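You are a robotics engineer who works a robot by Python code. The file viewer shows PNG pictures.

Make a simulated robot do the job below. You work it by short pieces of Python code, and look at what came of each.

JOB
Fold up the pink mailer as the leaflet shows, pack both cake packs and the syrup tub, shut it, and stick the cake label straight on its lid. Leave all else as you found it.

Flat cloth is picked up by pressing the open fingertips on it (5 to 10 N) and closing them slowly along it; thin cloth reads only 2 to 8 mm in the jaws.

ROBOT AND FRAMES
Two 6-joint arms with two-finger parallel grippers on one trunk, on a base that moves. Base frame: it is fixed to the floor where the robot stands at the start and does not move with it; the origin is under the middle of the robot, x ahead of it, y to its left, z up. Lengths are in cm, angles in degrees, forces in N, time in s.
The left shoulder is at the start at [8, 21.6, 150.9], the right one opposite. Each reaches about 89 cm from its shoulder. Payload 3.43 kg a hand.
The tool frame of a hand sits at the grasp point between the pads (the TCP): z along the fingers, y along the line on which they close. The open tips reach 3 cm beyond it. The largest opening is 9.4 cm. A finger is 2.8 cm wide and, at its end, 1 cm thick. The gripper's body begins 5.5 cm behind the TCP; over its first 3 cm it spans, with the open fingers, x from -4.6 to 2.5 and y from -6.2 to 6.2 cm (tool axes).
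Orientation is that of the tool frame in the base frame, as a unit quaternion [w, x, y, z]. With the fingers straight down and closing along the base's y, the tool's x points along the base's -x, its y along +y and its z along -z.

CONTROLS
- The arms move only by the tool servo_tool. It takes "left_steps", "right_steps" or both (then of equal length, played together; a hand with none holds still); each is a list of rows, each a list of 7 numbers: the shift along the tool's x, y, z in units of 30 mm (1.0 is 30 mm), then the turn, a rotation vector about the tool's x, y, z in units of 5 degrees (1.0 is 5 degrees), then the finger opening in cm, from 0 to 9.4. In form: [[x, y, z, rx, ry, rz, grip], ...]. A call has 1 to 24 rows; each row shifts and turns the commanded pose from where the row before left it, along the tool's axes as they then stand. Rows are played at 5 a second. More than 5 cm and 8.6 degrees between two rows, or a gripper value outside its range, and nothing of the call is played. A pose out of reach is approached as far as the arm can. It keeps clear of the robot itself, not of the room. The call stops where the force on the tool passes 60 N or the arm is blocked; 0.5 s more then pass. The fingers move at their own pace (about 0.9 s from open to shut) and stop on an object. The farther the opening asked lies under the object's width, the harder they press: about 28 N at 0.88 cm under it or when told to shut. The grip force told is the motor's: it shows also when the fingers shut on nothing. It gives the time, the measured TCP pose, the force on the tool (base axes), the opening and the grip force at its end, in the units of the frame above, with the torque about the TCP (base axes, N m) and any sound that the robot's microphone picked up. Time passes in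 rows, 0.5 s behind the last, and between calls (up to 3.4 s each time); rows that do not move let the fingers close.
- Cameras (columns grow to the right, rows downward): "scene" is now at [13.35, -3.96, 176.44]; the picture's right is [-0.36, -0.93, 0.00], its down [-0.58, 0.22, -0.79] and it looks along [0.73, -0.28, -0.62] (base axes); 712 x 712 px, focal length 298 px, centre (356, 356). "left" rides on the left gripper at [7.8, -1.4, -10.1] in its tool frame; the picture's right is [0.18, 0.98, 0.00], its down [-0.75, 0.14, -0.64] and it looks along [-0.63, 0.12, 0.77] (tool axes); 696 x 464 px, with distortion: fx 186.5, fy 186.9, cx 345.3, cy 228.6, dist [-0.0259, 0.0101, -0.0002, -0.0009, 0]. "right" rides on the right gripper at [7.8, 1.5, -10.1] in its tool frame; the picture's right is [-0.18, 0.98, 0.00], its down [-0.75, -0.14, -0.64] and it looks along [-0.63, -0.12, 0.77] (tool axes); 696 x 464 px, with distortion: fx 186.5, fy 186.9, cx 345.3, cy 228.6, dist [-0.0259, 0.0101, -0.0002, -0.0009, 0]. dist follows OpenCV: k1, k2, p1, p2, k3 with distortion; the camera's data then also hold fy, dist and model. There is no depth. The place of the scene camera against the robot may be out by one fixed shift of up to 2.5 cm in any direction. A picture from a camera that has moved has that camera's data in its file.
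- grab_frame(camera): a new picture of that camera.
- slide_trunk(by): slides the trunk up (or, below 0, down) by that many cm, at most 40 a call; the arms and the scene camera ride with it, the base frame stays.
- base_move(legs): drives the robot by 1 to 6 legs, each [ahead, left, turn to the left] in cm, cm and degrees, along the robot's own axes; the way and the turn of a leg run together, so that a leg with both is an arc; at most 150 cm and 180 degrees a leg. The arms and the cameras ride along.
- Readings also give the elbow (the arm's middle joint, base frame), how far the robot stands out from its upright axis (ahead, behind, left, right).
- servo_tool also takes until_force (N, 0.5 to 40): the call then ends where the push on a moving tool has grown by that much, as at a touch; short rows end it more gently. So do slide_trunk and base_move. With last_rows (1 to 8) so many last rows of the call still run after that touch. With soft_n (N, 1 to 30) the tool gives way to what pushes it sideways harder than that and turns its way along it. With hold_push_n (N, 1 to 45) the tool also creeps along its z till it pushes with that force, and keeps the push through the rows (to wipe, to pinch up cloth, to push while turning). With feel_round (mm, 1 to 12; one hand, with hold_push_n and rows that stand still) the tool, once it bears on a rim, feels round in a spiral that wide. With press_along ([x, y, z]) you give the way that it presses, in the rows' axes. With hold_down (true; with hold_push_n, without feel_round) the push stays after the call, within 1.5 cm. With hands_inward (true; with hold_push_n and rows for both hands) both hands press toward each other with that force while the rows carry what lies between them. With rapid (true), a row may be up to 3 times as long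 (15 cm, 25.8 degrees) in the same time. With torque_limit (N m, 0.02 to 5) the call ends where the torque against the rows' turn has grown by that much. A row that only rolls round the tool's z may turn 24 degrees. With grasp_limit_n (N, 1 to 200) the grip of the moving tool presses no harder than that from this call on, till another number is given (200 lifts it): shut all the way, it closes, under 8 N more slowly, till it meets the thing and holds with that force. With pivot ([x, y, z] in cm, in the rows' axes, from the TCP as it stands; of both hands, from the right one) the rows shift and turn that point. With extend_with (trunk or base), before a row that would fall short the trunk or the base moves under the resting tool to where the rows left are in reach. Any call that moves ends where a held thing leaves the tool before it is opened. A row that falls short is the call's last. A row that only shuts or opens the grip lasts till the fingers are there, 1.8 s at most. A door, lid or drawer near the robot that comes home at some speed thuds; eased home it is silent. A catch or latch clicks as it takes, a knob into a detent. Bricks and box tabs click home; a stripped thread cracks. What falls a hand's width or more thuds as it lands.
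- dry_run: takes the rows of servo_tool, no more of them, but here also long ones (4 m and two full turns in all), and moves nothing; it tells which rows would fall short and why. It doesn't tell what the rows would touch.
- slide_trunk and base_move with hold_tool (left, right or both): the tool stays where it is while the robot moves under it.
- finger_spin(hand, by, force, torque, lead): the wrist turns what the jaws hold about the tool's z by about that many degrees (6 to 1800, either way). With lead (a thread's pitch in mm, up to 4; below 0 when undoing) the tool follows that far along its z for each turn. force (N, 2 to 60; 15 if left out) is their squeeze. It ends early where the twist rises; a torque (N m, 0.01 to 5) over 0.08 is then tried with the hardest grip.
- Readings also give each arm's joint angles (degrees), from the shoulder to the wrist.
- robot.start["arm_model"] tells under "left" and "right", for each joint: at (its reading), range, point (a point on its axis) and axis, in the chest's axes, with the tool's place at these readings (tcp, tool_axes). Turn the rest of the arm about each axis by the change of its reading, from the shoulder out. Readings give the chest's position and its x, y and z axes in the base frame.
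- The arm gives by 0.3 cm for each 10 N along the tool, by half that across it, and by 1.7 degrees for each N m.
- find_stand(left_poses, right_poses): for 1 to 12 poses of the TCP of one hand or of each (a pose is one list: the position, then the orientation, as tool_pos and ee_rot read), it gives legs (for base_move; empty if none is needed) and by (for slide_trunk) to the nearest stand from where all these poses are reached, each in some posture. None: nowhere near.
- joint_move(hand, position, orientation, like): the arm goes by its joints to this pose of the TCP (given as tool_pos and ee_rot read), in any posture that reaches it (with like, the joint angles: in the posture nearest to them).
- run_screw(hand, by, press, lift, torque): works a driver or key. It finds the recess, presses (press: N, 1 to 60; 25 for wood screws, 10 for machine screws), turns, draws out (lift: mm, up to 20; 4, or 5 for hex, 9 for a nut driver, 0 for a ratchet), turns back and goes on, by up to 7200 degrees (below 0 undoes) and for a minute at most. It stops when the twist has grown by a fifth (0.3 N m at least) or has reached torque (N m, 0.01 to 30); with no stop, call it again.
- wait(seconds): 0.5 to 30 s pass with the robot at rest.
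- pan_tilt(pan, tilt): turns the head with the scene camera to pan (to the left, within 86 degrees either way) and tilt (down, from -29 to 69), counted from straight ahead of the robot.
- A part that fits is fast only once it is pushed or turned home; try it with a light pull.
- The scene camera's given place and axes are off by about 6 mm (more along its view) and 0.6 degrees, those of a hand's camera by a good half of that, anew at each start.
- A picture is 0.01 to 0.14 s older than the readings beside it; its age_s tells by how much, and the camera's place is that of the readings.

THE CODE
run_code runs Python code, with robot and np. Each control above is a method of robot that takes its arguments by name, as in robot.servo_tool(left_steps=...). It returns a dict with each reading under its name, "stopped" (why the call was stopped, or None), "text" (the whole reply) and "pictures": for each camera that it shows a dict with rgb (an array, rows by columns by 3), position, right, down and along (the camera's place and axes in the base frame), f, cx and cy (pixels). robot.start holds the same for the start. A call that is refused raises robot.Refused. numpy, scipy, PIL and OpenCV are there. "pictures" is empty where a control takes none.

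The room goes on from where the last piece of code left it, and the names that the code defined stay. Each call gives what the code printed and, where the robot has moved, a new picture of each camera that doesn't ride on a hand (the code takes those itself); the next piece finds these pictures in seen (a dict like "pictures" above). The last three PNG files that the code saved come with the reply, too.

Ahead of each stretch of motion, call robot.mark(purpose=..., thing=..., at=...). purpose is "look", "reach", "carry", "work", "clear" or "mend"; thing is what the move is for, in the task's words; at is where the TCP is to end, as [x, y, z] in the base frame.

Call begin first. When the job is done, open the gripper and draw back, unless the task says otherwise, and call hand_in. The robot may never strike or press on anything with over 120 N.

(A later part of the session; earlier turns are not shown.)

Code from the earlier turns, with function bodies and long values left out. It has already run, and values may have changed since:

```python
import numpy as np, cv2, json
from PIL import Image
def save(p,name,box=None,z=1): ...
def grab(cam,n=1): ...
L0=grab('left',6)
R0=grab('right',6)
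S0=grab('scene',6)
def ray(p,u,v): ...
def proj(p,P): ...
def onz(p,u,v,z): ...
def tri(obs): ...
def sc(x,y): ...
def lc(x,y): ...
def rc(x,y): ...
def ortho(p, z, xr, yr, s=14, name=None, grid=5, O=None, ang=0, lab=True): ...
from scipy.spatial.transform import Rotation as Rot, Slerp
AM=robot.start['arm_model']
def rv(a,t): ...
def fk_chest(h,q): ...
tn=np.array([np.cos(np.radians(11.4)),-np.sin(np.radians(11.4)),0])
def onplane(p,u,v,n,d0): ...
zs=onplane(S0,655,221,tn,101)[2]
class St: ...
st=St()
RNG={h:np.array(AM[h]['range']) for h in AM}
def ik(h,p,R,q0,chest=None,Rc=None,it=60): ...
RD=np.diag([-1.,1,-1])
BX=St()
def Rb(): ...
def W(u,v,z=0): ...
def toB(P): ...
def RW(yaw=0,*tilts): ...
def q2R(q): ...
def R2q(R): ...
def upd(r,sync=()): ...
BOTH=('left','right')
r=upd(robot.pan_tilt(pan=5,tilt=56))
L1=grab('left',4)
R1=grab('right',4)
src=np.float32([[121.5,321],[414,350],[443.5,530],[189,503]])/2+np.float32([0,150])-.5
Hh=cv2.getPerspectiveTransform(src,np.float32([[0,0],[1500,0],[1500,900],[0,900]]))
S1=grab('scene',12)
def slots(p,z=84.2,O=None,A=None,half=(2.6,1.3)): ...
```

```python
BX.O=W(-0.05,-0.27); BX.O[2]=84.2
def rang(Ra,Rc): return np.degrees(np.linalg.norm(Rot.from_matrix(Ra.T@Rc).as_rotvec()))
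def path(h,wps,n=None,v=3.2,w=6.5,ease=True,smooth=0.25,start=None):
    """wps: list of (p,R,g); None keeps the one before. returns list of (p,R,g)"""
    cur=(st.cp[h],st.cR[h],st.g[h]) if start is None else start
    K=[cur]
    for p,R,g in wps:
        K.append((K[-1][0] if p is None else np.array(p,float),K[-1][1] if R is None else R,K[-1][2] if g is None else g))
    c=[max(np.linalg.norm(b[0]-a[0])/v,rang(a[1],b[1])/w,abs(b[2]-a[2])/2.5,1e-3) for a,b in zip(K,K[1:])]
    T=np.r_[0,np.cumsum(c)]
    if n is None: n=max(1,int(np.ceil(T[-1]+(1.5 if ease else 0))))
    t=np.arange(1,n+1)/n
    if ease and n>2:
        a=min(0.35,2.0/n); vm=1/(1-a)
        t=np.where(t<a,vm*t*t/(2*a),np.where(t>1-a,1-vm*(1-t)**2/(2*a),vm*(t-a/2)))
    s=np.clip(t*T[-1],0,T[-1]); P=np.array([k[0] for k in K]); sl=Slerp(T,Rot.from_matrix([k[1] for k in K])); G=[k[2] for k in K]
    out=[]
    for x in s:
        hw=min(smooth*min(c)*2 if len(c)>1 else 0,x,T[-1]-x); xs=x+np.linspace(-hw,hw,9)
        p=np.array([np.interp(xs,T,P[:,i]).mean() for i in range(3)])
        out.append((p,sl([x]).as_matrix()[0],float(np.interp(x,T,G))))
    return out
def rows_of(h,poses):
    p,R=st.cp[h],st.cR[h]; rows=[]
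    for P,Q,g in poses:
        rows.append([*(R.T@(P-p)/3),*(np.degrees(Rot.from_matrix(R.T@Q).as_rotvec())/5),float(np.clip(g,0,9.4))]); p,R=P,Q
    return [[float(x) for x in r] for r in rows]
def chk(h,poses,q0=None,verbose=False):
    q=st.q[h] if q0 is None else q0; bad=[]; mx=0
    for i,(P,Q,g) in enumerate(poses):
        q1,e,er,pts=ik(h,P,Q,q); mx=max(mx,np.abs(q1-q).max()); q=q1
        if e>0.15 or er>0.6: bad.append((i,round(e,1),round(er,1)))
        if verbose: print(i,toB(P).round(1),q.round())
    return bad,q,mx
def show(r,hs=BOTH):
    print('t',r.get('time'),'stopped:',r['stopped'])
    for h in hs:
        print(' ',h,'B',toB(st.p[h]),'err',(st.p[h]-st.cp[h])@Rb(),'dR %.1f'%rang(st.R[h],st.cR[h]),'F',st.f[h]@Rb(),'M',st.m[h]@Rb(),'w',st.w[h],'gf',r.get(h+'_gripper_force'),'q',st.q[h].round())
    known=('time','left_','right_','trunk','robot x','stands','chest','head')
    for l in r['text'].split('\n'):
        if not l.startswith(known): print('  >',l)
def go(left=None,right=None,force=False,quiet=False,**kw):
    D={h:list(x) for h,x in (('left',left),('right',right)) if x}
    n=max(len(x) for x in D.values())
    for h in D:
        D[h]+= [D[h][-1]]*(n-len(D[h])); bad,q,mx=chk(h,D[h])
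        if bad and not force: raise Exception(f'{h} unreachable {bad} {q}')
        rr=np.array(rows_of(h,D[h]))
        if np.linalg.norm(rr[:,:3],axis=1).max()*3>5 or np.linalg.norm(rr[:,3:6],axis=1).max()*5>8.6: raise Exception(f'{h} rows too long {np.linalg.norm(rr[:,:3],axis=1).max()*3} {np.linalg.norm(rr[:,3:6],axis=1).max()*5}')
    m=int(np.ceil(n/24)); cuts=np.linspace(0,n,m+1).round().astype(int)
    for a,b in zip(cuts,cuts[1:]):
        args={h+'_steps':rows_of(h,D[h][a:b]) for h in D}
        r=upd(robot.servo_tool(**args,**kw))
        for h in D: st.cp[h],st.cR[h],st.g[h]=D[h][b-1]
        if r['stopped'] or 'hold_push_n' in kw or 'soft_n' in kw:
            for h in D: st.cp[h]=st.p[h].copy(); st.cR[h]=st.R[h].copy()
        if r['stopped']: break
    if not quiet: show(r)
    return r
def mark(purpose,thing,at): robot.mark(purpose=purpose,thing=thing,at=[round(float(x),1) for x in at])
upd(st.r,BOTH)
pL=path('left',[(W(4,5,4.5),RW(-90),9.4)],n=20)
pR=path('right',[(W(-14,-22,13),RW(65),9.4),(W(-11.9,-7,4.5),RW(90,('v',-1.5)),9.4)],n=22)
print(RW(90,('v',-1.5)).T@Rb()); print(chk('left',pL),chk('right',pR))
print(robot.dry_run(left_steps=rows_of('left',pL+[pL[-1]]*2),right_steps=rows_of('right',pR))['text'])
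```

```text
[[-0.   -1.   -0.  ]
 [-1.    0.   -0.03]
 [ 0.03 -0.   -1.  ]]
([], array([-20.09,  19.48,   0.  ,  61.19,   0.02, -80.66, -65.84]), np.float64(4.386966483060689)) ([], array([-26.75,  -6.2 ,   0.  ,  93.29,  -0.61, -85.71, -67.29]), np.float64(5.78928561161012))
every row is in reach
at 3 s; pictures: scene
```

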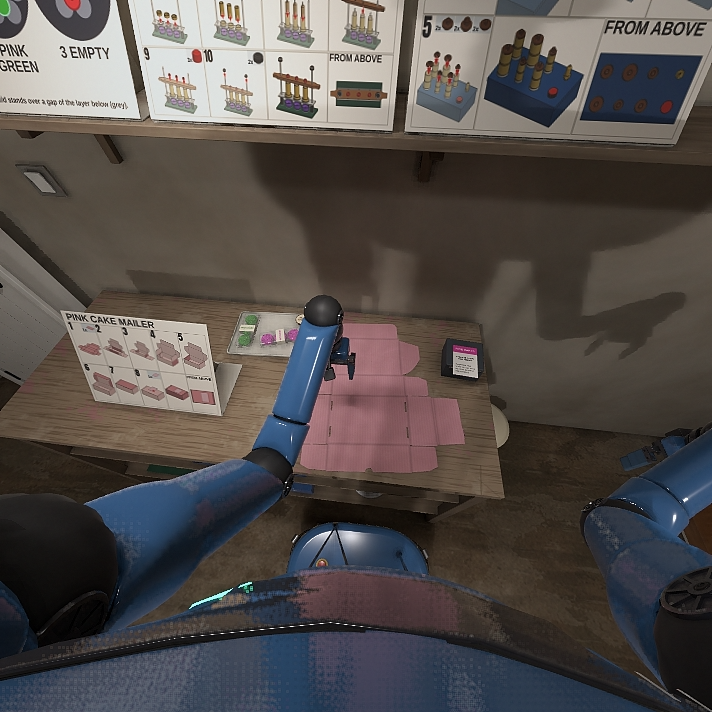

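```python
mark('reach','pink mailer: base panel (left hand) and front wall edge (right hand)',W(-11.9,-7,4.5))
r=go(pL,pR)
L2=grab('left',4);R2=grab('right',4);S2=grab('scene',4)
save(L2,'a.png',None,2);save(R2,'b.png',None,2);save(S2,'c.png',(220,300,520,520),4)
```

```text
t 8.4 stopped: None
  left B [3.98 5.32 4.61] err [-0.02  0.32  0.11] dR 0.3 F [-0.11  0.09  0.  ] M [ 0.02 -0.02  0.02] w 9.41 gf 0.0 q [-20.  20.   0.  61.   0. -81. -66.]
  right B [-12.02  -7.03   4.54] err [-0.12 -0.03  0.04] dR 0.1 F [ 0.24 -0.38  0.2 ] M [ 0.   -0.01  0.02] w 9.41 gf 0.1 q [-27.  -6.   0.  94.  -1. -86. -67.]
  > left joints allow a turn about the tool's z of: [100.0, -230.0]
  > right joints allow a turn about the tool's z of: [240.0, -100.0]
at 8 s; pictures: scene, a.png, b.png, c.png
```

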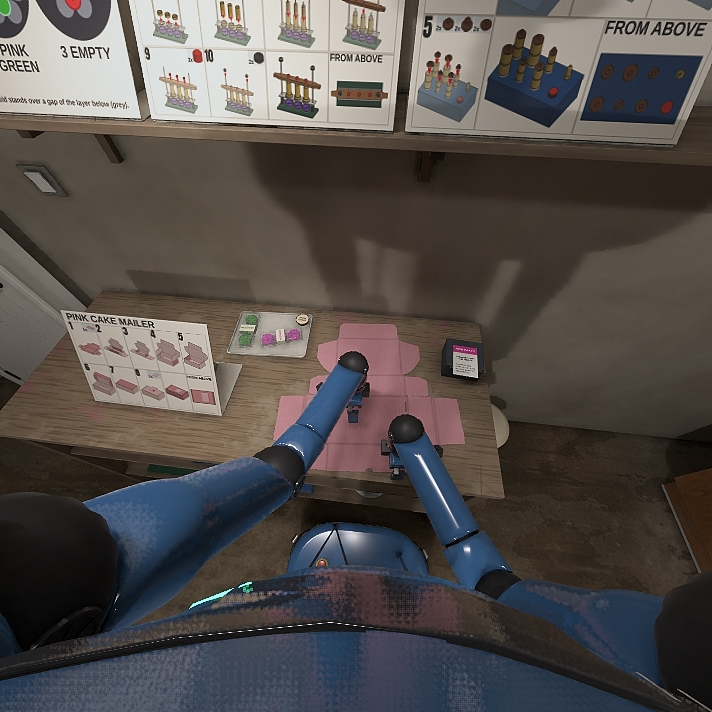

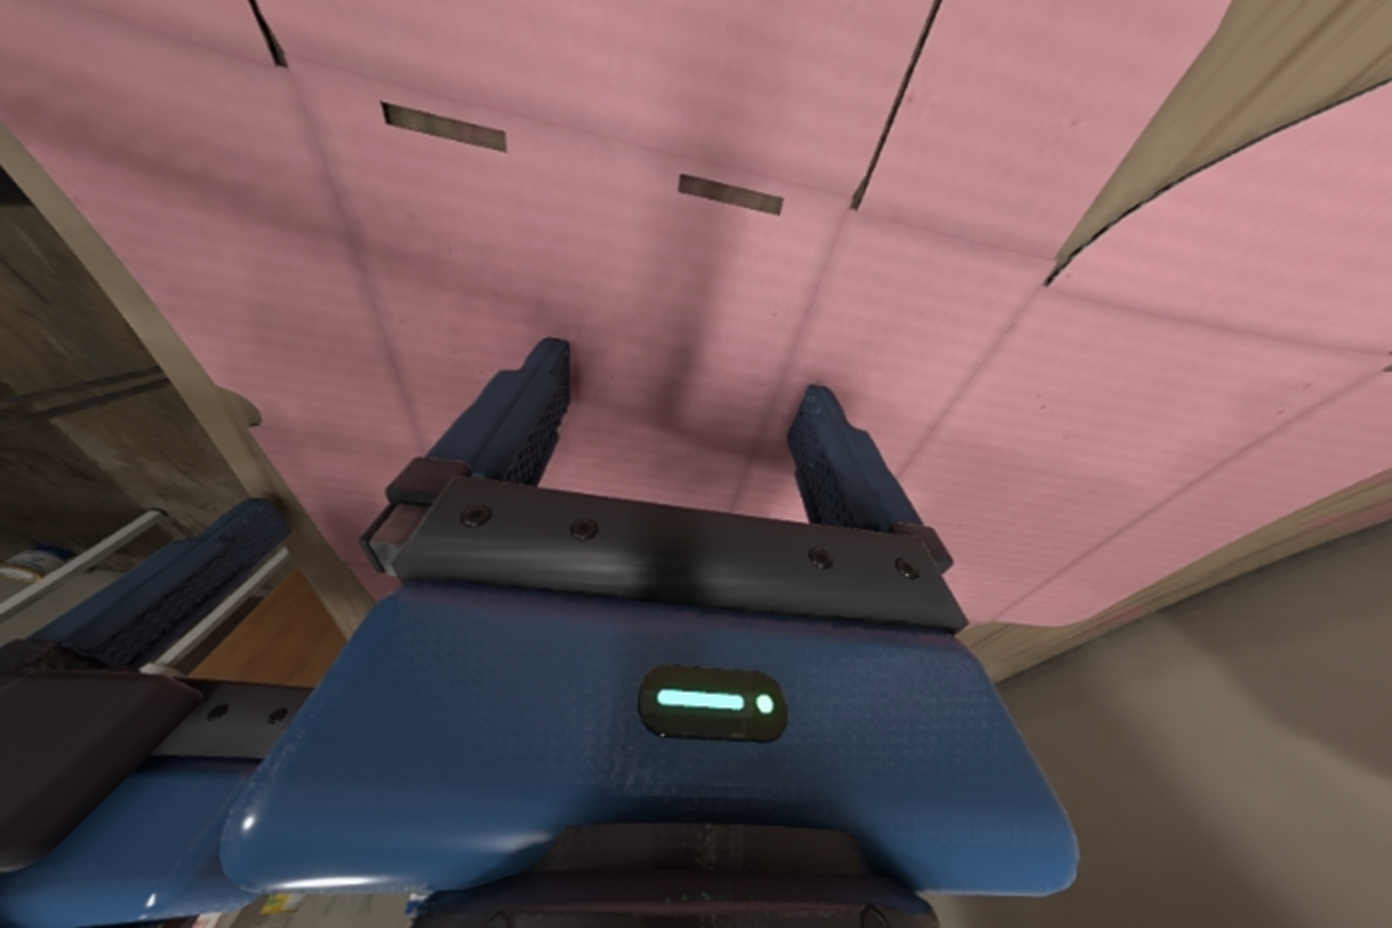

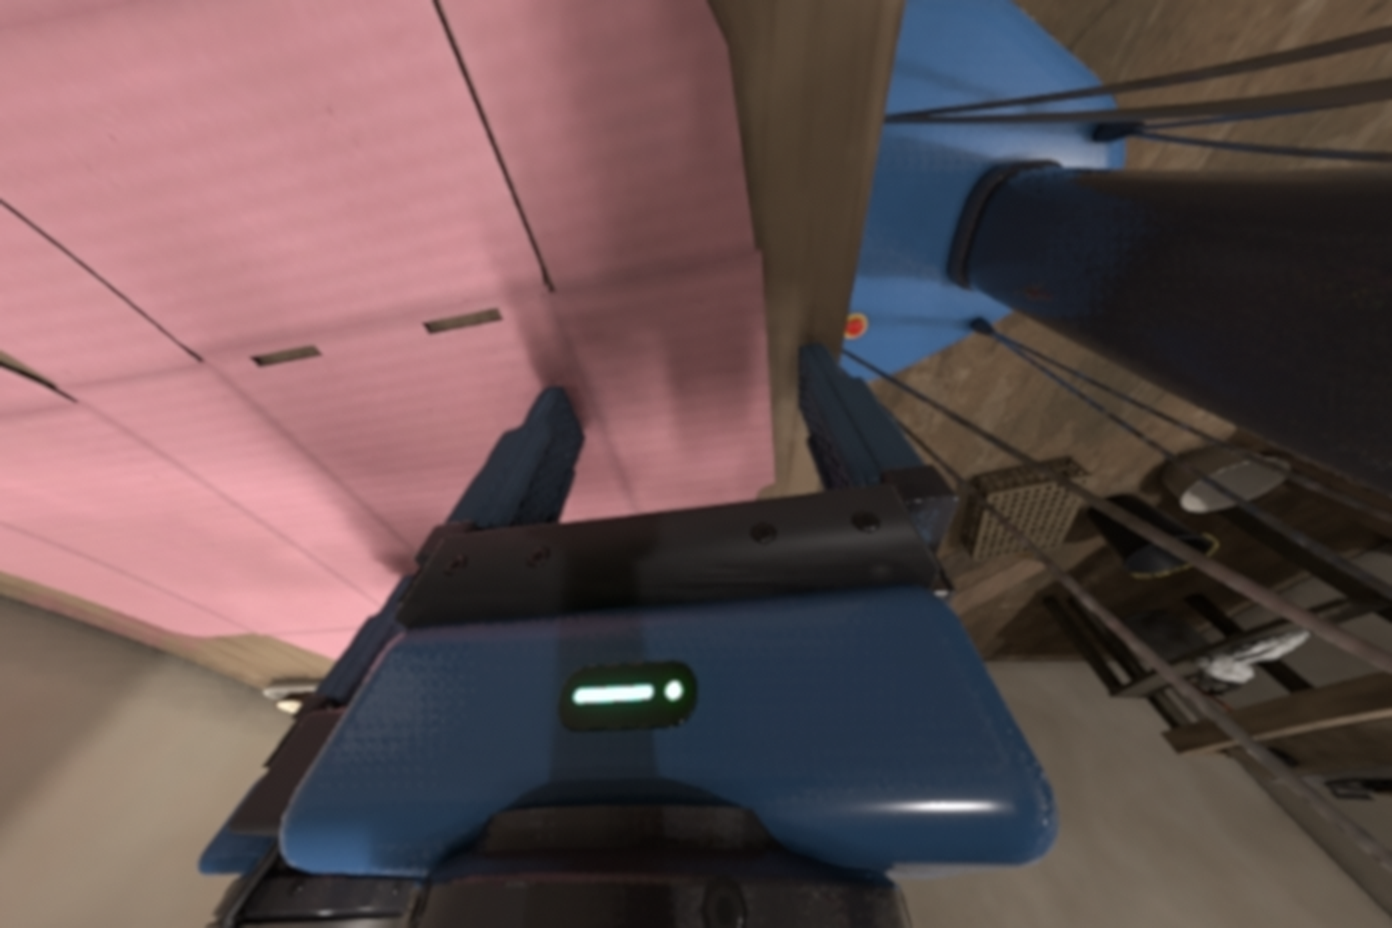

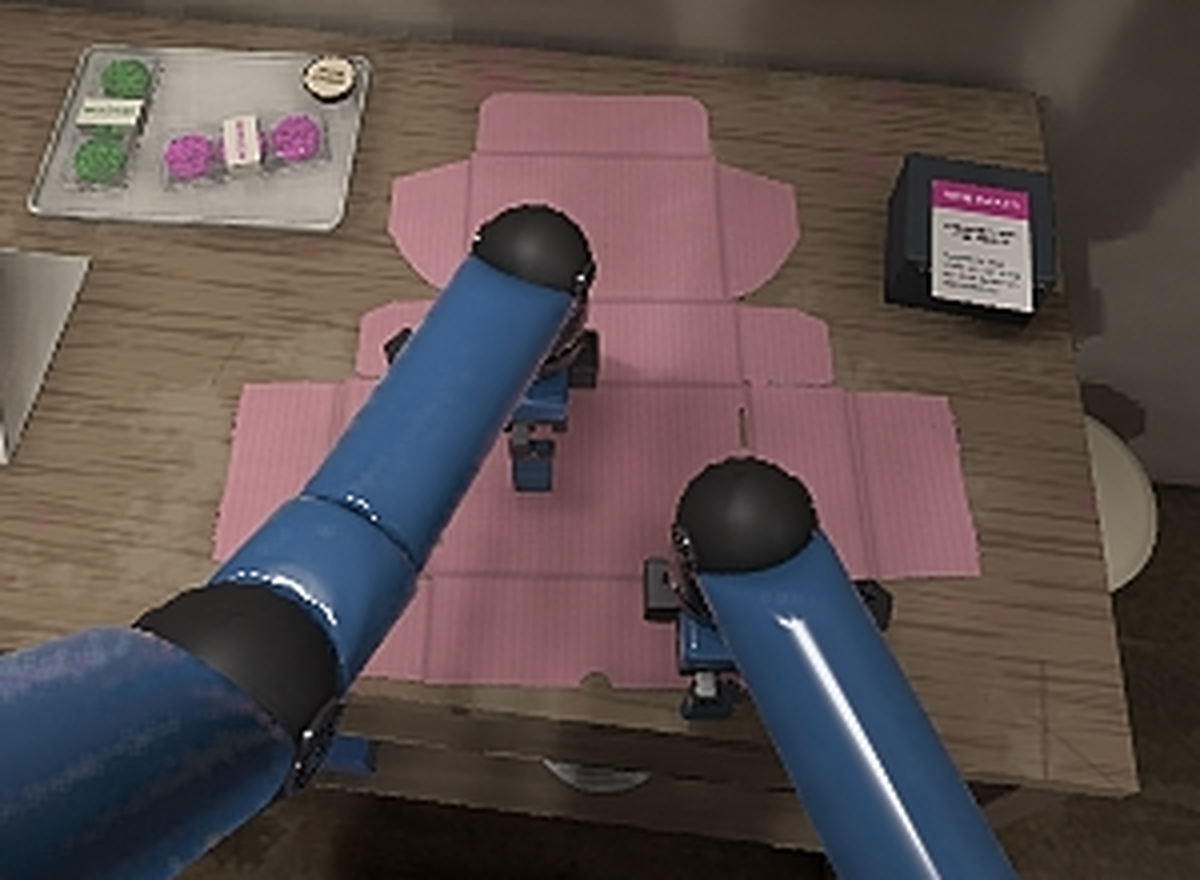

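```python
upd(st.r,BOTH)
ortho(L2,84.2,(-20,22),(-16,22),26,'a.png',2,BX.O,BX.A);ortho(R2,84.2,(-20,22),(-24,10),26,'b.png',2,BX.O,BX.A)
mark('work','pink mailer: hold the base panel down',W(4,5.3,3))
r=go(left=path('left',[(st.cp['left']+[0,0,-2.6],None,None)],n=10,ease=False),until_force=6)
print(r['text'])
```

```text
t 9.7 stopped: stopped in row 4 (left hand): the force on the tool changed by as much as was asked; the commanded pose now lies on the row's line, as far along as the tool got
  left B [3.95 5.07 4.08] err [0. 0. 0.] dR 0.0 F [ 1.14  0.62 -0.2 ] M [-0.02  0.03 -0.01] w 9.4 gf 0.1 q [-20.  20.   0.  60.  -0. -80. -66.]
  right B [-12.01  -7.04   4.53] err [ 0.01 -0.01 -0.01] dR 0.0 F [-0.21  0.08 -0.8 ] M [ 0.02 -0.01  0.  ] w 9.41 gf 0.0 q [-27.  -6.   0.  94.  -1. -86. -67.]
  > left joints allow a turn about the tool's z of: [100.0, -230.0]
  > stopped in row 4 (left hand): the force on the tool changed by as much as was asked; the commanded pose now lies on the row's line, as far along as the tool got
time: 9.7
left_tool_pos: [57.79, -10.04, 88.28]
left_ee_rot: [0.0, 0.742, 0.671, 0.0]
left_ft_force: [1.2, 0.5, -0.2]
left_moment: [-0.02, 0.03, -0.01]
left_width: 9.4
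left_gripper_force: 0.1
left_joint angles: [-20.0, 19.9, 0.0, 60.0, -0.1, -79.9, -65.6]
left_elbow: [31.58, 5.22, 118.01]
right_tool_pos: [40.63, -20.39, 88.73]
right_ee_rot: [0.008, -0.669, 0.744, -0.009]
right_ft_force: [-0.2, 0.1, -0.8]
right_moment: [0.02, -0.01, 0.0]
right_width: 9.41
right_gripper_force: 0.0
right_joint angles: [-26.8, -6.3, 0.0, 93.6, -0.6, -86.1, -67.2]
right_elbow: [10.01, -29.33, 114.47]
left joints allow a turn about the tool's z of: [100.0, -230.0]
trunk travel left (down, up): [-84.0, 0.0]
robot x, y, heading: [5.88, -6.59, -10.2]
stands out: [58.0, 38.7, 37.7, 37.1]
chest position: [6.07, -6.53, 150.83]
chest axes: [[0.9843, -0.1766, -0.0004], [0.1766, 0.9843, 0.0], [0.0004, -0.0001, 1.0]]
head pan, tilt: [5.0, 56.1]
stopped in row 4 (left hand): the force on the tool changed by as much as was asked; the commanded pose now lies on the row's line, as far along as the tool got
at 10 s; pictures: scene, a.png, b.png
```

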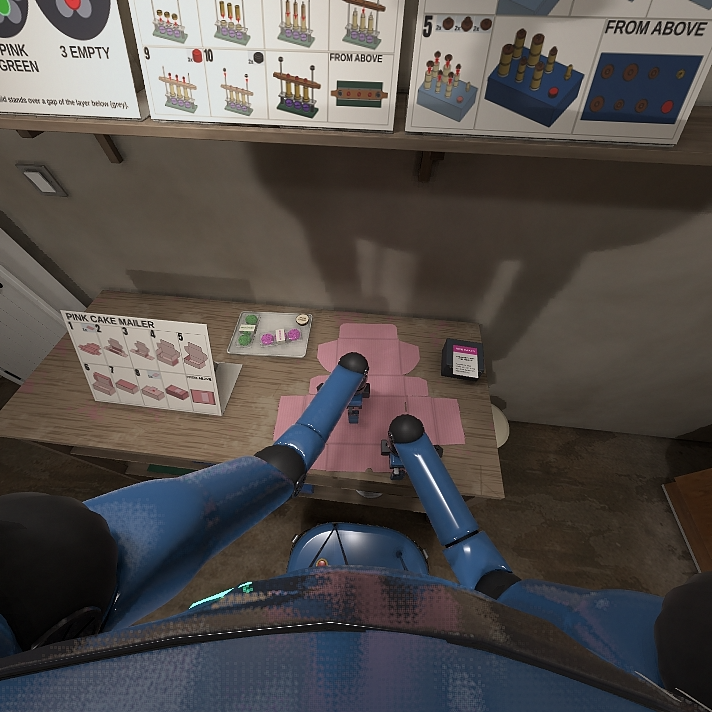

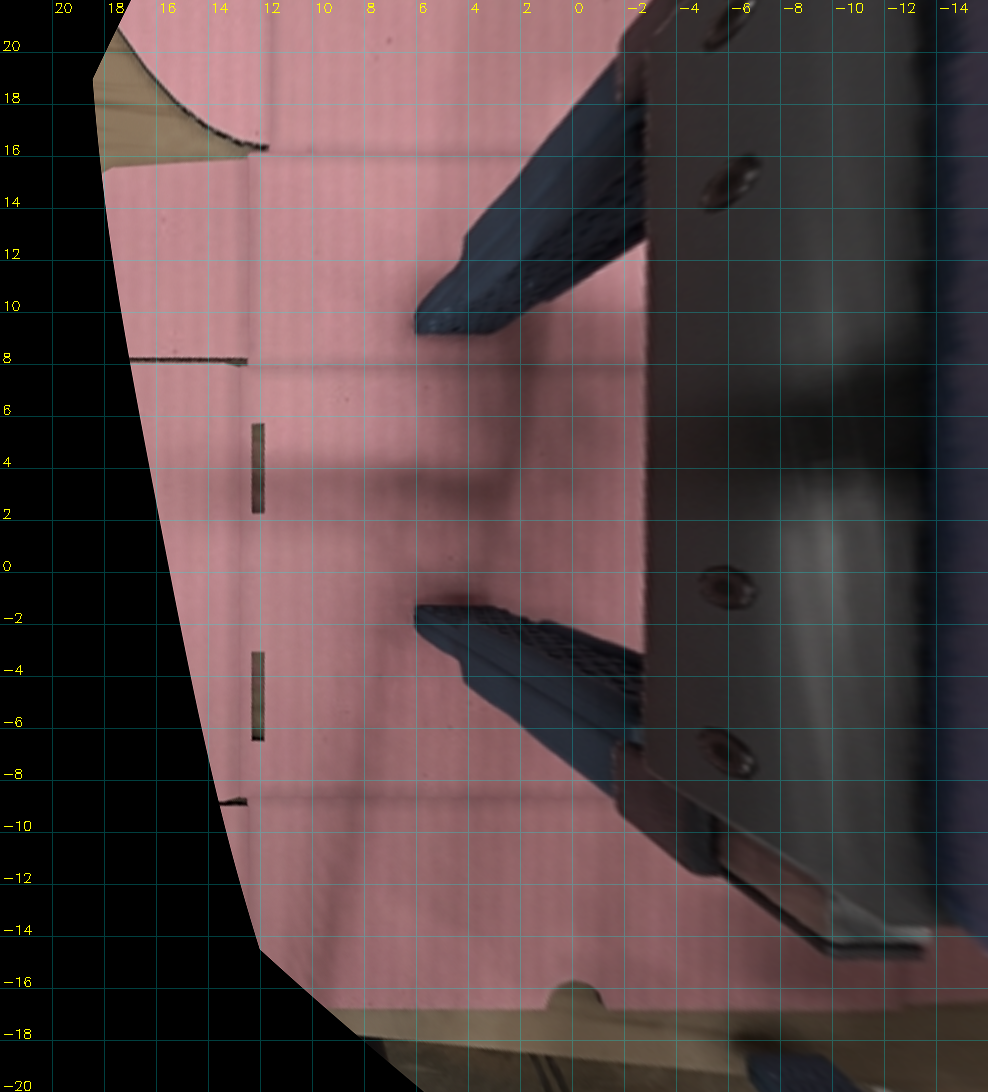

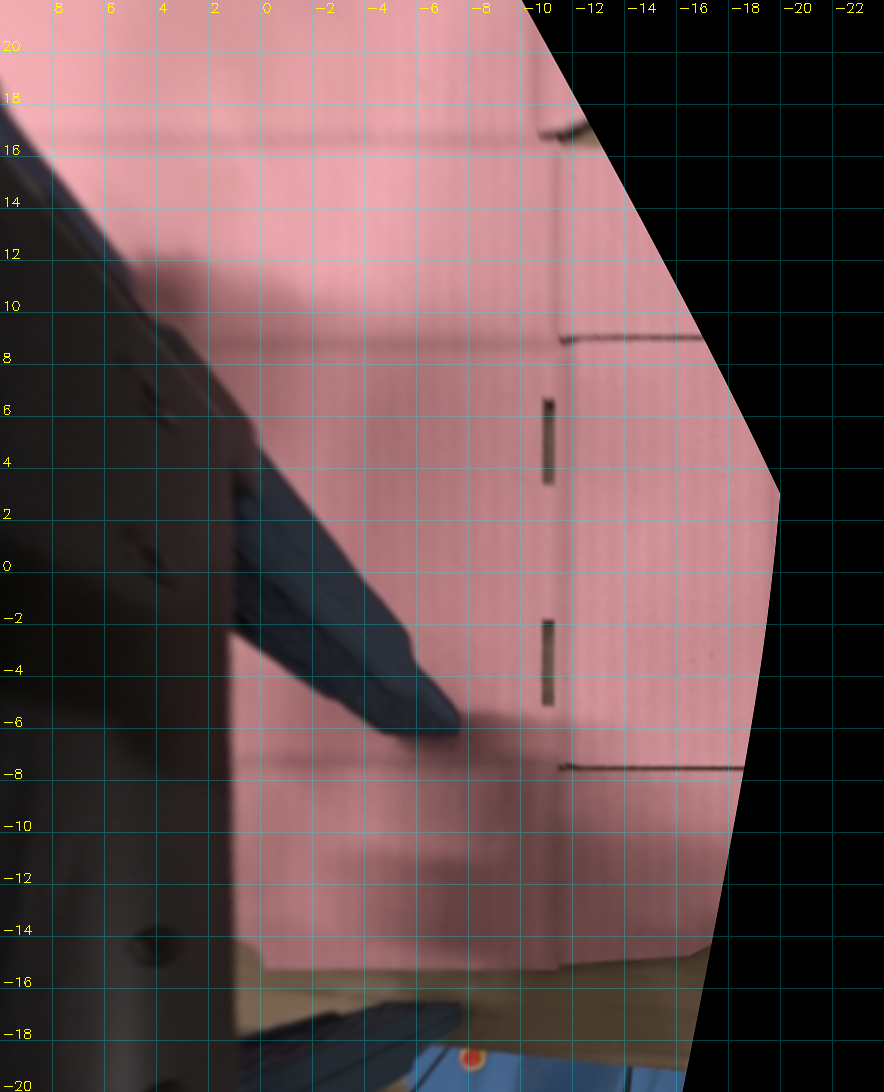

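```python
def hold(h,n=18,rows=5,**kw):
    r=go(**{h:[(st.cp[h],st.cR[h],st.g[h])]*rows},hold_push_n=n,hold_down=True,**kw); return r
r=hold('left',18)
L3=grab('left',4)
save(L3,'a.png',(200,100,500,300),4)
```

```text
t 10.9 stopped: None
  left B [4.03 5.06 4.02] err [0. 0. 0.] dR 0.0 F [-3.56  3.24 17.7 ] M [0.06 0.06 0.  ] w 9.4 gf 0.0 q [-20.  20.   0.  59.   0. -80. -66.]
  right B [-12.2   -7.     4.53] err [-0.17  0.03 -0.01] dR 0.1 F [ 0.33 -0.27 -1.1 ] M [-0.02 -0.02  0.  ] w 9.41 gf 0.0 q [-27.  -6.   0.  94.  -1. -86. -67.]
  > left joints allow a turn about the tool's z of: [100.0, -230.0]
at 11 s; pictures: scene, a.png
```

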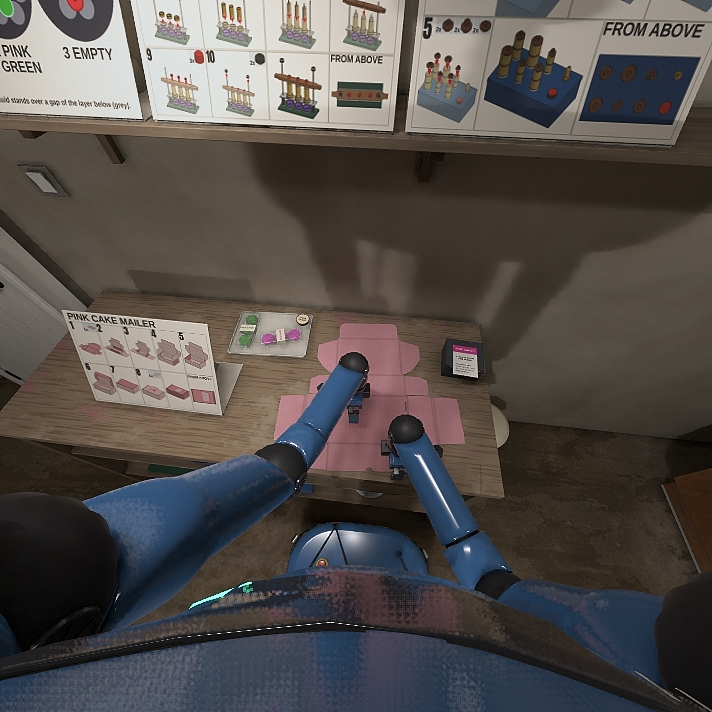

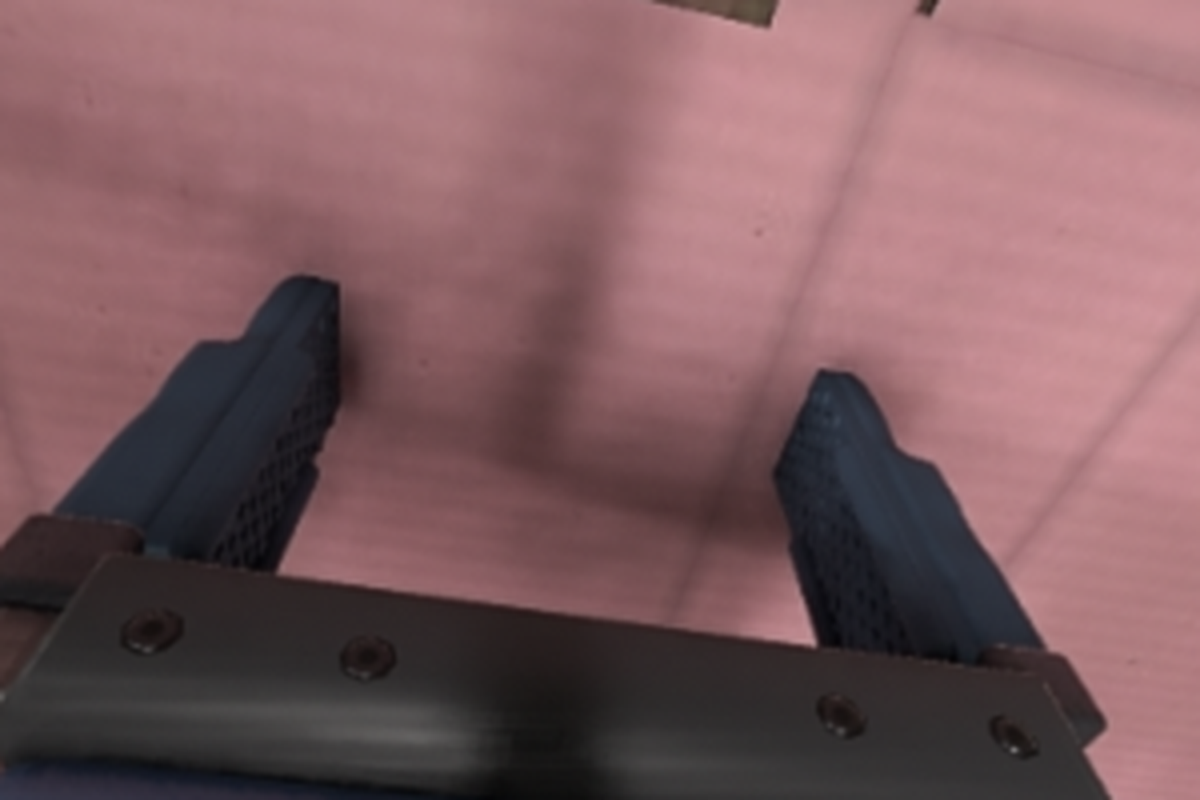

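```python
from scipy.optimize import least_squares
from scipy.ndimage import gaussian_filter
k=0.971
half=np.array([(-15.9,1.1),(-15.9,12.2),(-15.75,12.2),(-15.3,17.4),(-14.1,19.75),(-8.3,19.75),(-8.3,12.2),(-8.1,12.2),(-8.1,20.4),(-7.75,20.4),(-7.45,28.9),(7.45,28.9),(7.75,20.4),(8.1,20.4),(8.1,12.2),(8.3,12.2),(8.3,19.75),(14.1,19.75),(15.3,17.4),(15.8,12.2),(16,11.45),(16.3,12.2),(17.0,13.7),(18.6,15.5),(20.5,17.0),(23,18.45),(28.6,18.45),(30.8,11.45),(31.6,11.45),(31.6,11),(37.5,10.9),(38.6,10.3),(39,9.2)])*k
def synth(xr,yr,s):
    H=int((xr[1]-xr[0])*s);Wd=int((yr[1]-yr[0])*s); im=np.zeros((H,Wd),np.uint8)
    f=lambda P:np.round(np.c_[(yr[1]-P[:,1])*s-.5,(xr[1]-P[:,0])*s-.5]*16).astype(np.int32)
    poly=np.r_[half,half[::-1]*[1,-1],np.array([[-15.9+1.1*np.sin(t),-1.1*np.cos(t)] for t in np.linspace(0,np.pi,9)])*k]
    cv2.fillPoly(im,[f(poly)],255,cv2.LINE_AA,4)
    for a in (1,-1):
        for b in (1,-1): cv2.fillPoly(im,[f(np.array([(2.6,11.65),(5.95,11.65),(5.95,12.1),(2.6,12.1)])*k*[a,b])],0,cv2.LINE_AA,4)
    return im.astype(np.float32)/255
feats={}
for sg,n in ((1,'L'),(-1,'R')):
    for nm,(u,v) in dict(sF=(-4.27,11.88),sB=(4.27,11.88),wF=(-7.45,28.9),wB=(7.45,28.9),eF=(-14.7,18.7),eB=(14.7,18.7),cF=(-8.2,20),cB=(8.2,20),kF=(-8.2,12.6),kB=(8.2,12.6),lw=(28.6,18.45),nt=(16.2,12.6),tk=(38.5,10.3)).items(): feats[nm+n]=(u*k,sg*v*k)
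feats['notch']=(-15.4*k,0)
BX.O[2]=85.2
def pinkness(im):
    im=im.astype(np.float32); return np.clip((im[...,0]+0.5*im[...,2]-1.5*im[...,1]),0,None)
def match(p,name,srch=1.4):
    u,v=feats[name]; hu=2.3 if name[0]=='s' else 1.8; hv=1.0 if name[0]=='s' else 1.8; s=20
    if name[0]=='k': hu=1.0;hv=1.5
    T=gaussian_filter(synth((u-hu,u+hu+1e-6),(v-hv,v+hv+1e-6),s),2)
    xr=(u-hu-srch,u+hu+srch+1e-6);yr=(v-hv-srch,v+hv+srch+1e-6)
    uv=proj(p,np.array([W(a,b) for a in (u-hu,u+hu) for b in (v-hv,v+hv)]))
    if uv.min()<1 or uv[:,0].max()>p['rgb'].shape[1]-2 or uv[:,1].max()>p['rgb'].shape[0]-2: return None
    im=ortho(p,85.2,xr,yr,s,None,0,BX.O,BX.A); I=gaussian_filter(pinkness(im) if name[0] not in 'sk' else im[...,0].astype(np.float32),1.5)
    c=cv2.matchTemplate(I,T,cv2.TM_CCOEFF_NORMED); r0,c0=np.unravel_index(c.argmax(),c.shape)
    if c.max()<0.85 or r0 in(0,c.shape[0]-1) or c0 in (0,c.shape[1]-1): return None
    du=srch-r0/s; dv=srch-c0/s
    return proj(p,W(u+du,v+dv)),(du,dv,c.max())
IM=dict(S0=S0,S1=S1,S2=S2,L0=L0,L1=L1,L2=L2,L3=L3,R0=R0,R1=R1,R2=R2)
obs=[]
for n,p in IM.items():
    o=[]
    for f in feats:
        m=match(p,f)
        if m: obs.append((n,f,m[0])); o.append('%s(%.2f,%.2f)'%(f,*m[1][:2]))
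    print(n,' '.join(o))
```

```text
S0 sFL(-0.05,0.15) sBL(0.15,0.10) wFL(-0.10,0.55) wBL(0.25,0.55) eFL(-0.35,0.25) eBL(0.40,0.30) cFL(-0.15,0.35) cBL(0.20,0.30) lwL(0.75,0.20) ntL(0.35,-0.10) tkL(1.00,-0.40) sFR(-0.15,-0.55) sBR(0.05,-0.50) wFR(-0.25,-0.85) wBR(0.10,-0.85) eFR(-0.45,-0.70) eBR(0.30,-0.65) cFR(-0.30,-0.65) cBR(0.05,-0.65) lwR(0.60,-0.55) ntR(0.25,-0.20) tkR(0.85,-0.35) notch(-0.45,-0.20)
S1 sFL(-0.35,0.10) sBL(-0.05,0.05) eFL(-0.55,0.25) sFR(-0.35,-0.55) sBR(-0.15,-0.55) wFR(-0.45,-0.90) wBR(-0.20,-0.90) eFR(-0.65,-0.75) eBR(0.00,-0.70) cFR(-0.60,-0.70) cBR(-0.20,-0.70) lwR(0.30,-0.60) ntR(0.00,-0.35) tkR(0.45,-0.45) notch(-0.65,-0.25)
S2 wFL(-0.10,0.65) wBL(-0.05,0.45) eBL(0.10,0.25) cBL(0.00,0.35) lwL(0.40,0.10) tkL(0.70,-0.50) sBR(-0.15,-0.55) wFR(-0.45,-0.90) wBR(-0.15,-0.90) eBR(0.00,-0.70) cBR(-0.20,-0.70) lwR(0.30,-0.60) ntR(0.00,-0.35) tkR(0.40,-0.45) notch(-0.60,-0.25)
L0 sFL(-0.25,0.60) sBL(-0.25,0.60) wFL(-0.20,0.55) wBL(-0.20,0.55) eBL(-0.30,0.70) cFL(-0.25,0.60) cBL(-0.30,0.60) kFL(-0.30,0.60) sBR(-0.30,0.75) eBR(-0.35,0.80) cBR(-0.35,0.90) kBR(-0.30,0.85) lwR(-0.50,0.85) ntR(-0.40,0.85) tkR(-0.50,0.75)
L1 sFL(-0.15,0.30) sBL(-0.10,0.30) wFL(-0.15,0.35) wBL(-0.15,0.35) eBL(-0.10,0.35) cFL(-0.20,0.35) cBL(-0.15,0.35) kFL(-0.25,0.30) lwL(-0.05,0.25) ntL(-0.20,0.15) sFR(-0.10,0.35) sBR(-0.15,0.30) wBR(-0.15,0.45) eBR(-0.10,0.35) cBR(-0.15,0.35) ntR(-0.20,0.45)
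L2 sFL(-0.20,0.60) sBL(-0.35,0.60) kBL(-0.25,0.55) ntL(-0.30,0.55) tkR(-0.10,0.45) notch(-0.05,0.75)
L3 sFL(-0.05,0.55) sBL(-0.20,0.55) kBL(-0.10,0.55) ntL(-0.20,0.45) tkR(-0.10,0.50) notch(0.05,0.65)
R0 lwL(0.40,-0.40) ntL(0.05,-0.75) tkL(0.75,-0.95) sFR(0.10,-0.65) sBR(0.00,-0.75) wFR(0.05,-0.70) wBR(-0.30,-0.75) eFR(0.00,-0.65) eBR(-0.05,-0.75) cFR(-0.05,-0.65) cBR(-0.10,-0.90) lwR(0.55,0.95) ntR(-0.10,-0.65) tkR(-0.15,-0.65)
R1 wFR(0.15,-1.00) wBR(0.05,-0.95) eBR(0.15,-0.90) cBR(0.10,-1.05) ntR(0.15,-0.75) tkR(0.25,-0.60)
R2 sFR(0.00,0.20) sBR(-0.40,0.20)
at 11 s; pictures: none, as the robot has not moved
```

```python
R3=grab('right',8)
def zoom(p,box,z,name,gam=0.7):
    im=(255*(p['rgb']/255.)**gam).astype(np.uint8); save(im,name,box,z)
zoom(R3,(230,150,470,290),6,'a.png'); zoom(L3,(230,150,470,290),6,'b.png')
for h,p in (('left',L3),('right',R3)):
    print(h,[(proj(p,st.p[h]+st.R[h]@np.array([x,y,3]))+.5-[230,150])*6 for y in(-4.7,4.7) for x in (1.4,-1.4)])
    print(st.R[h].T@(p['position']-st.p[h]))
```

```text
left [array([342.23, 135.77]), array([345.29, 325.38]), array([1059.76,  259.1 ]), array([987.51, 423.2 ])]
[  7.76  -1.44 -10.26]
right [array([318.37, 264.86]), array([392.69, 430.02]), array([1042.16,  141.33]), array([1039.94,  332.14])]
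[  7.71   1.57 -10.09]
at 11 s; pictures: a.png, b.png
```

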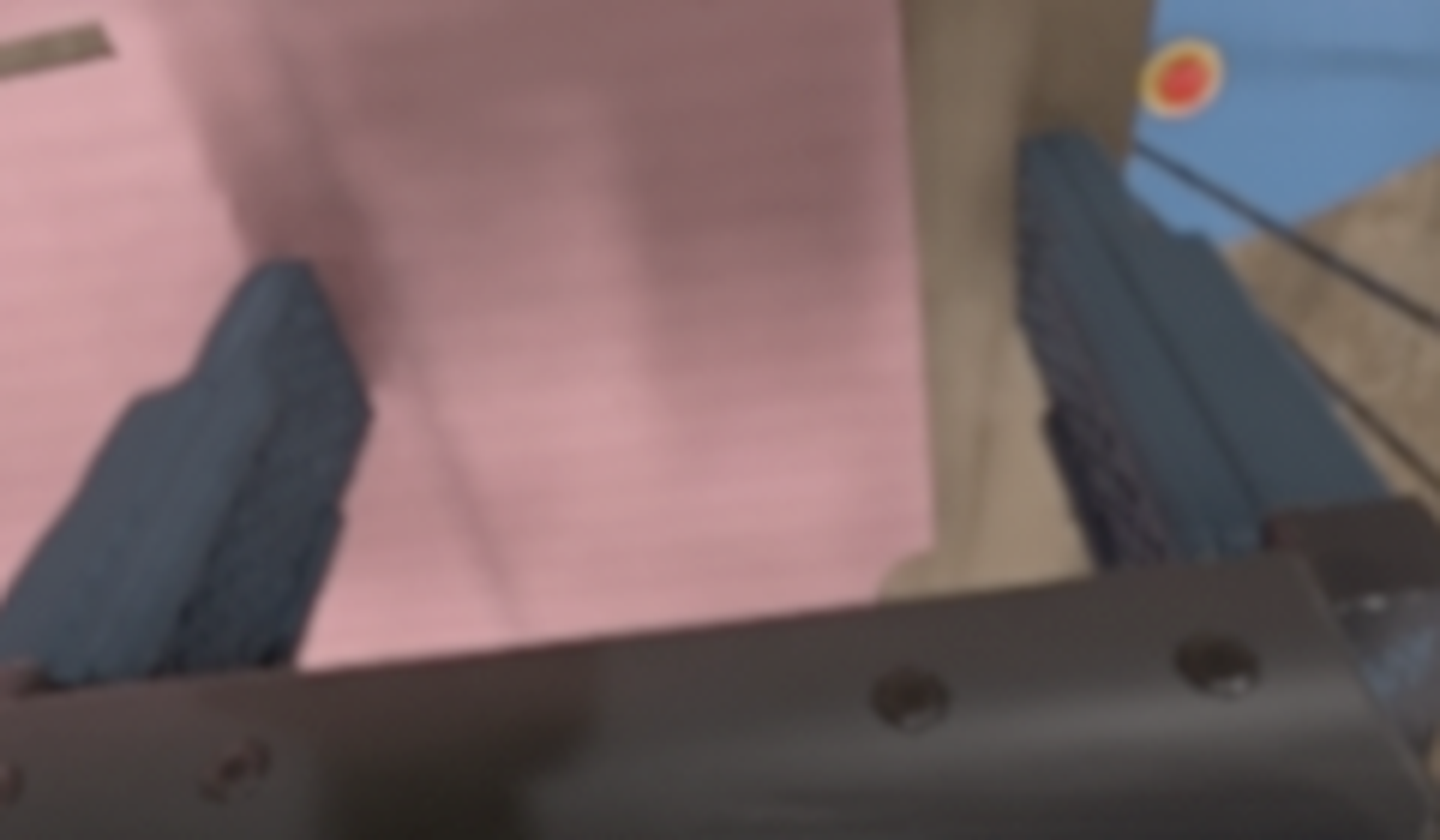

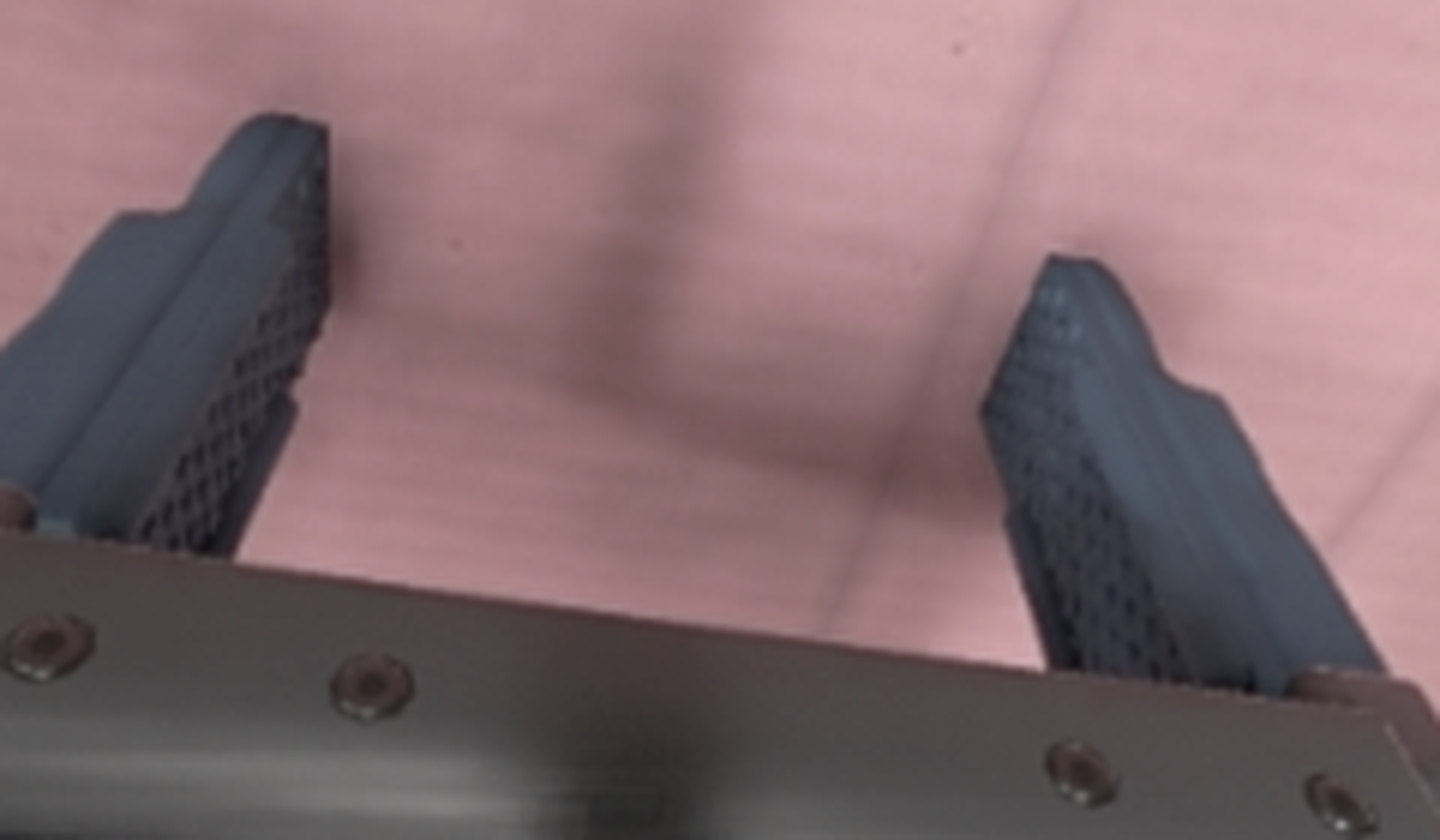

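```python
for n,p in (('R3',R3),):
    IM[n]=p
    for f in feats:
        m=match(p,f)
        if m: obs.append((n,f,m[0]))
CAL={'S':np.zeros(6),'L':np.zeros(6),'R':np.zeros(6),'shift':np.zeros(3)}
def corr(p,c,cal=None):
    cal=CAL if cal is None else cal
    x=cal[c]; B=np.c_[p['right'],p['down'],p['along']]; q=dict(p)
    q['position']=np.array(p['position'])+B@x[:3]+(cal['shift'] if c=='S' else 0)
    B=B@Rot.from_rotvec(np.radians(x[3:])).as_matrix(); q['right'],q['down'],q['along']=B.T
    return q
def nomcam(h,p):
    s_=-1 if h=='left' else 1
    q=dict(p); B=st.R[h].T@np.c_[p['right'],p['down'],p['along']]; q['right'],q['down'],q['along']=B.T; q['position']=np.array([7.78,-1.43,-10.05]) if h=='left' else np.array([7.8,1.5,-10.07]); return q
TC={'L':nomcam('left',L3),'R':nomcam('right',R3)}
tips={'L':[((1,-1),(329,126)),((-1,-1),(330,303)),((1,1),(1050,255)),((-1,1),(981,411))],'R':[((1,-1),(308,262)),((-1,-1),(372,412)),((1,1),(1020,143)),((-1,1),(1019,318))]}
names=sorted({f[:-1] for f in feats if f!='notch'})
ob=[o for o in obs if not(o[0]=='R0' and o[1]=='lwR')]
def unpack(x):
    cal={'S':x[0:6],'L':x[6:12],'R':x[12:18],'shift':x[18:21]}
    G={n:np.array(feats[n+'L'])+x[27+2*i:29+2*i] for i,n in enumerate(names)}
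    return cal,x[21:24],x[24],x[25],x[26],G
def res(x):
    cal,pose,hw,tz,nu,G=unpack(x); out=[]; C={n:corr(p,n[0],cal) for n,p in IM.items()}
    Rz=rv([0,0,1],BX.A+pose[2])
    for n,f,uv in ob:
        g=np.array([feats['notch'][0]+nu,0]) if f=='notch' else G[f[:-1]]*[1,1 if f[-1]=='L' else -1]
        P=W(pose[0],pose[1])+Rz@np.r_[g,0]; d=np.linalg.norm(P-C[n]['position'])
        out+=list((proj(C[n],P)-uv)/(0.4+0.07*C[n]['f']/d))
    for c in 'LR':
        q=corr(TC[c],c,cal)
        for (a,b),uv in tips[c]: out+=list((proj(q,np.array([a*(1.35+hw),b*4.7,3+tz]))-(np.array(uv)/6+[230,150]-.5))/0.6)
    out+=list(x[0:3]/[.5,.5,.8])+list(x[3:6]/.6)+list(x[6:9]/.3)+list(x[9:12]/.4)+list(x[12:15]/.3)+list(x[15:18]/.4)+list(x[18:21]/1.2)+[hw/.1,tz/.05,nu/.3]+list(x[27:]/.3)
    for a in 'swck': out+=[(G[a+'F'][0]+G[a+'B'][0])/.05]
    return np.array(out)
sol=least_squares(res,np.zeros(27+2*len(names)),loss='soft_l1')
cal,pose,hw,tz,nu,G=unpack(sol.x); print(cal,pose,hw,tz,nu,np.sqrt(np.mean(sol.fun**2)))
for n in names: print(n,G[n],G[n]-feats[n+'L'])
CAL.update(cal); BX.O=W(pose[0],pose[1]); BX.A+=pose[2]; print(BX.O,BX.A)
_grab=grab
def grab(cam,n=3): return corr(_grab(cam,n),cam[0].upper())
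C={n:corr(p,n[0]) for n,p in IM.items()}
ortho(C['L1'],85.2,(-20,42),(-32,32),20,'a.png',2,BX.O,BX.A);ortho(C['L3'],85.2,(-20,22),(-16,22),26,'b.png',1,BX.O,BX.A);ortho(C['R3'],85.2,(-20,22),(-24,10),26,'c.png',1,BX.O,BX.A);
print(toB(st.p['left']),toB(st.p['right']))
```

```text
{'S': array([ 0.  , -0.05,  0.05, -0.1 ,  0.19, -0.27]), 'L': array([ 0.26,  0.36, -0.08,  0.21, -0.34, -0.15]), 'R': array([ 0.28,  0.32, -0.4 ,  0.27,  0.18, -0.34]), 'shift': array([ 0.84,  0.82, -1.16])} [-0.04  0.31 -0.01] -0.040940356244106066 -0.011378315178434663 -0.2157377130680792 0.695723395022297
cB [ 8.05 19.67] [0.09 0.25]
cF [-8.07 19.63] [-0.1   0.21]
eB [14.41 18.38] [0.14 0.22]
eF [-14.47  18.35] [-0.2   0.19]
kB [ 8.11 12.31] [0.14 0.07]
kF [-8.11 12.38] [-0.15  0.14]
lw [27.92 18.02] [0.15 0.11]
nt [15.84 12.27] [0.11 0.04]
sB [ 4.16 11.63] [0.01 0.09]
sF [-4.17 11.66] [-0.03  0.12]
tk [37.53  9.97] [ 0.14 -0.03]
wB [ 7.26 28.38] [0.03 0.32]
wF [-7.23 28.43] [0.   0.36]
[ 53.32 -14.35  85.2 ] -6.108757682090183
[4.07 4.75 3.02] [-12.16  -7.32   3.53]
at 11 s; pictures: a.png, b.png, c.png
```

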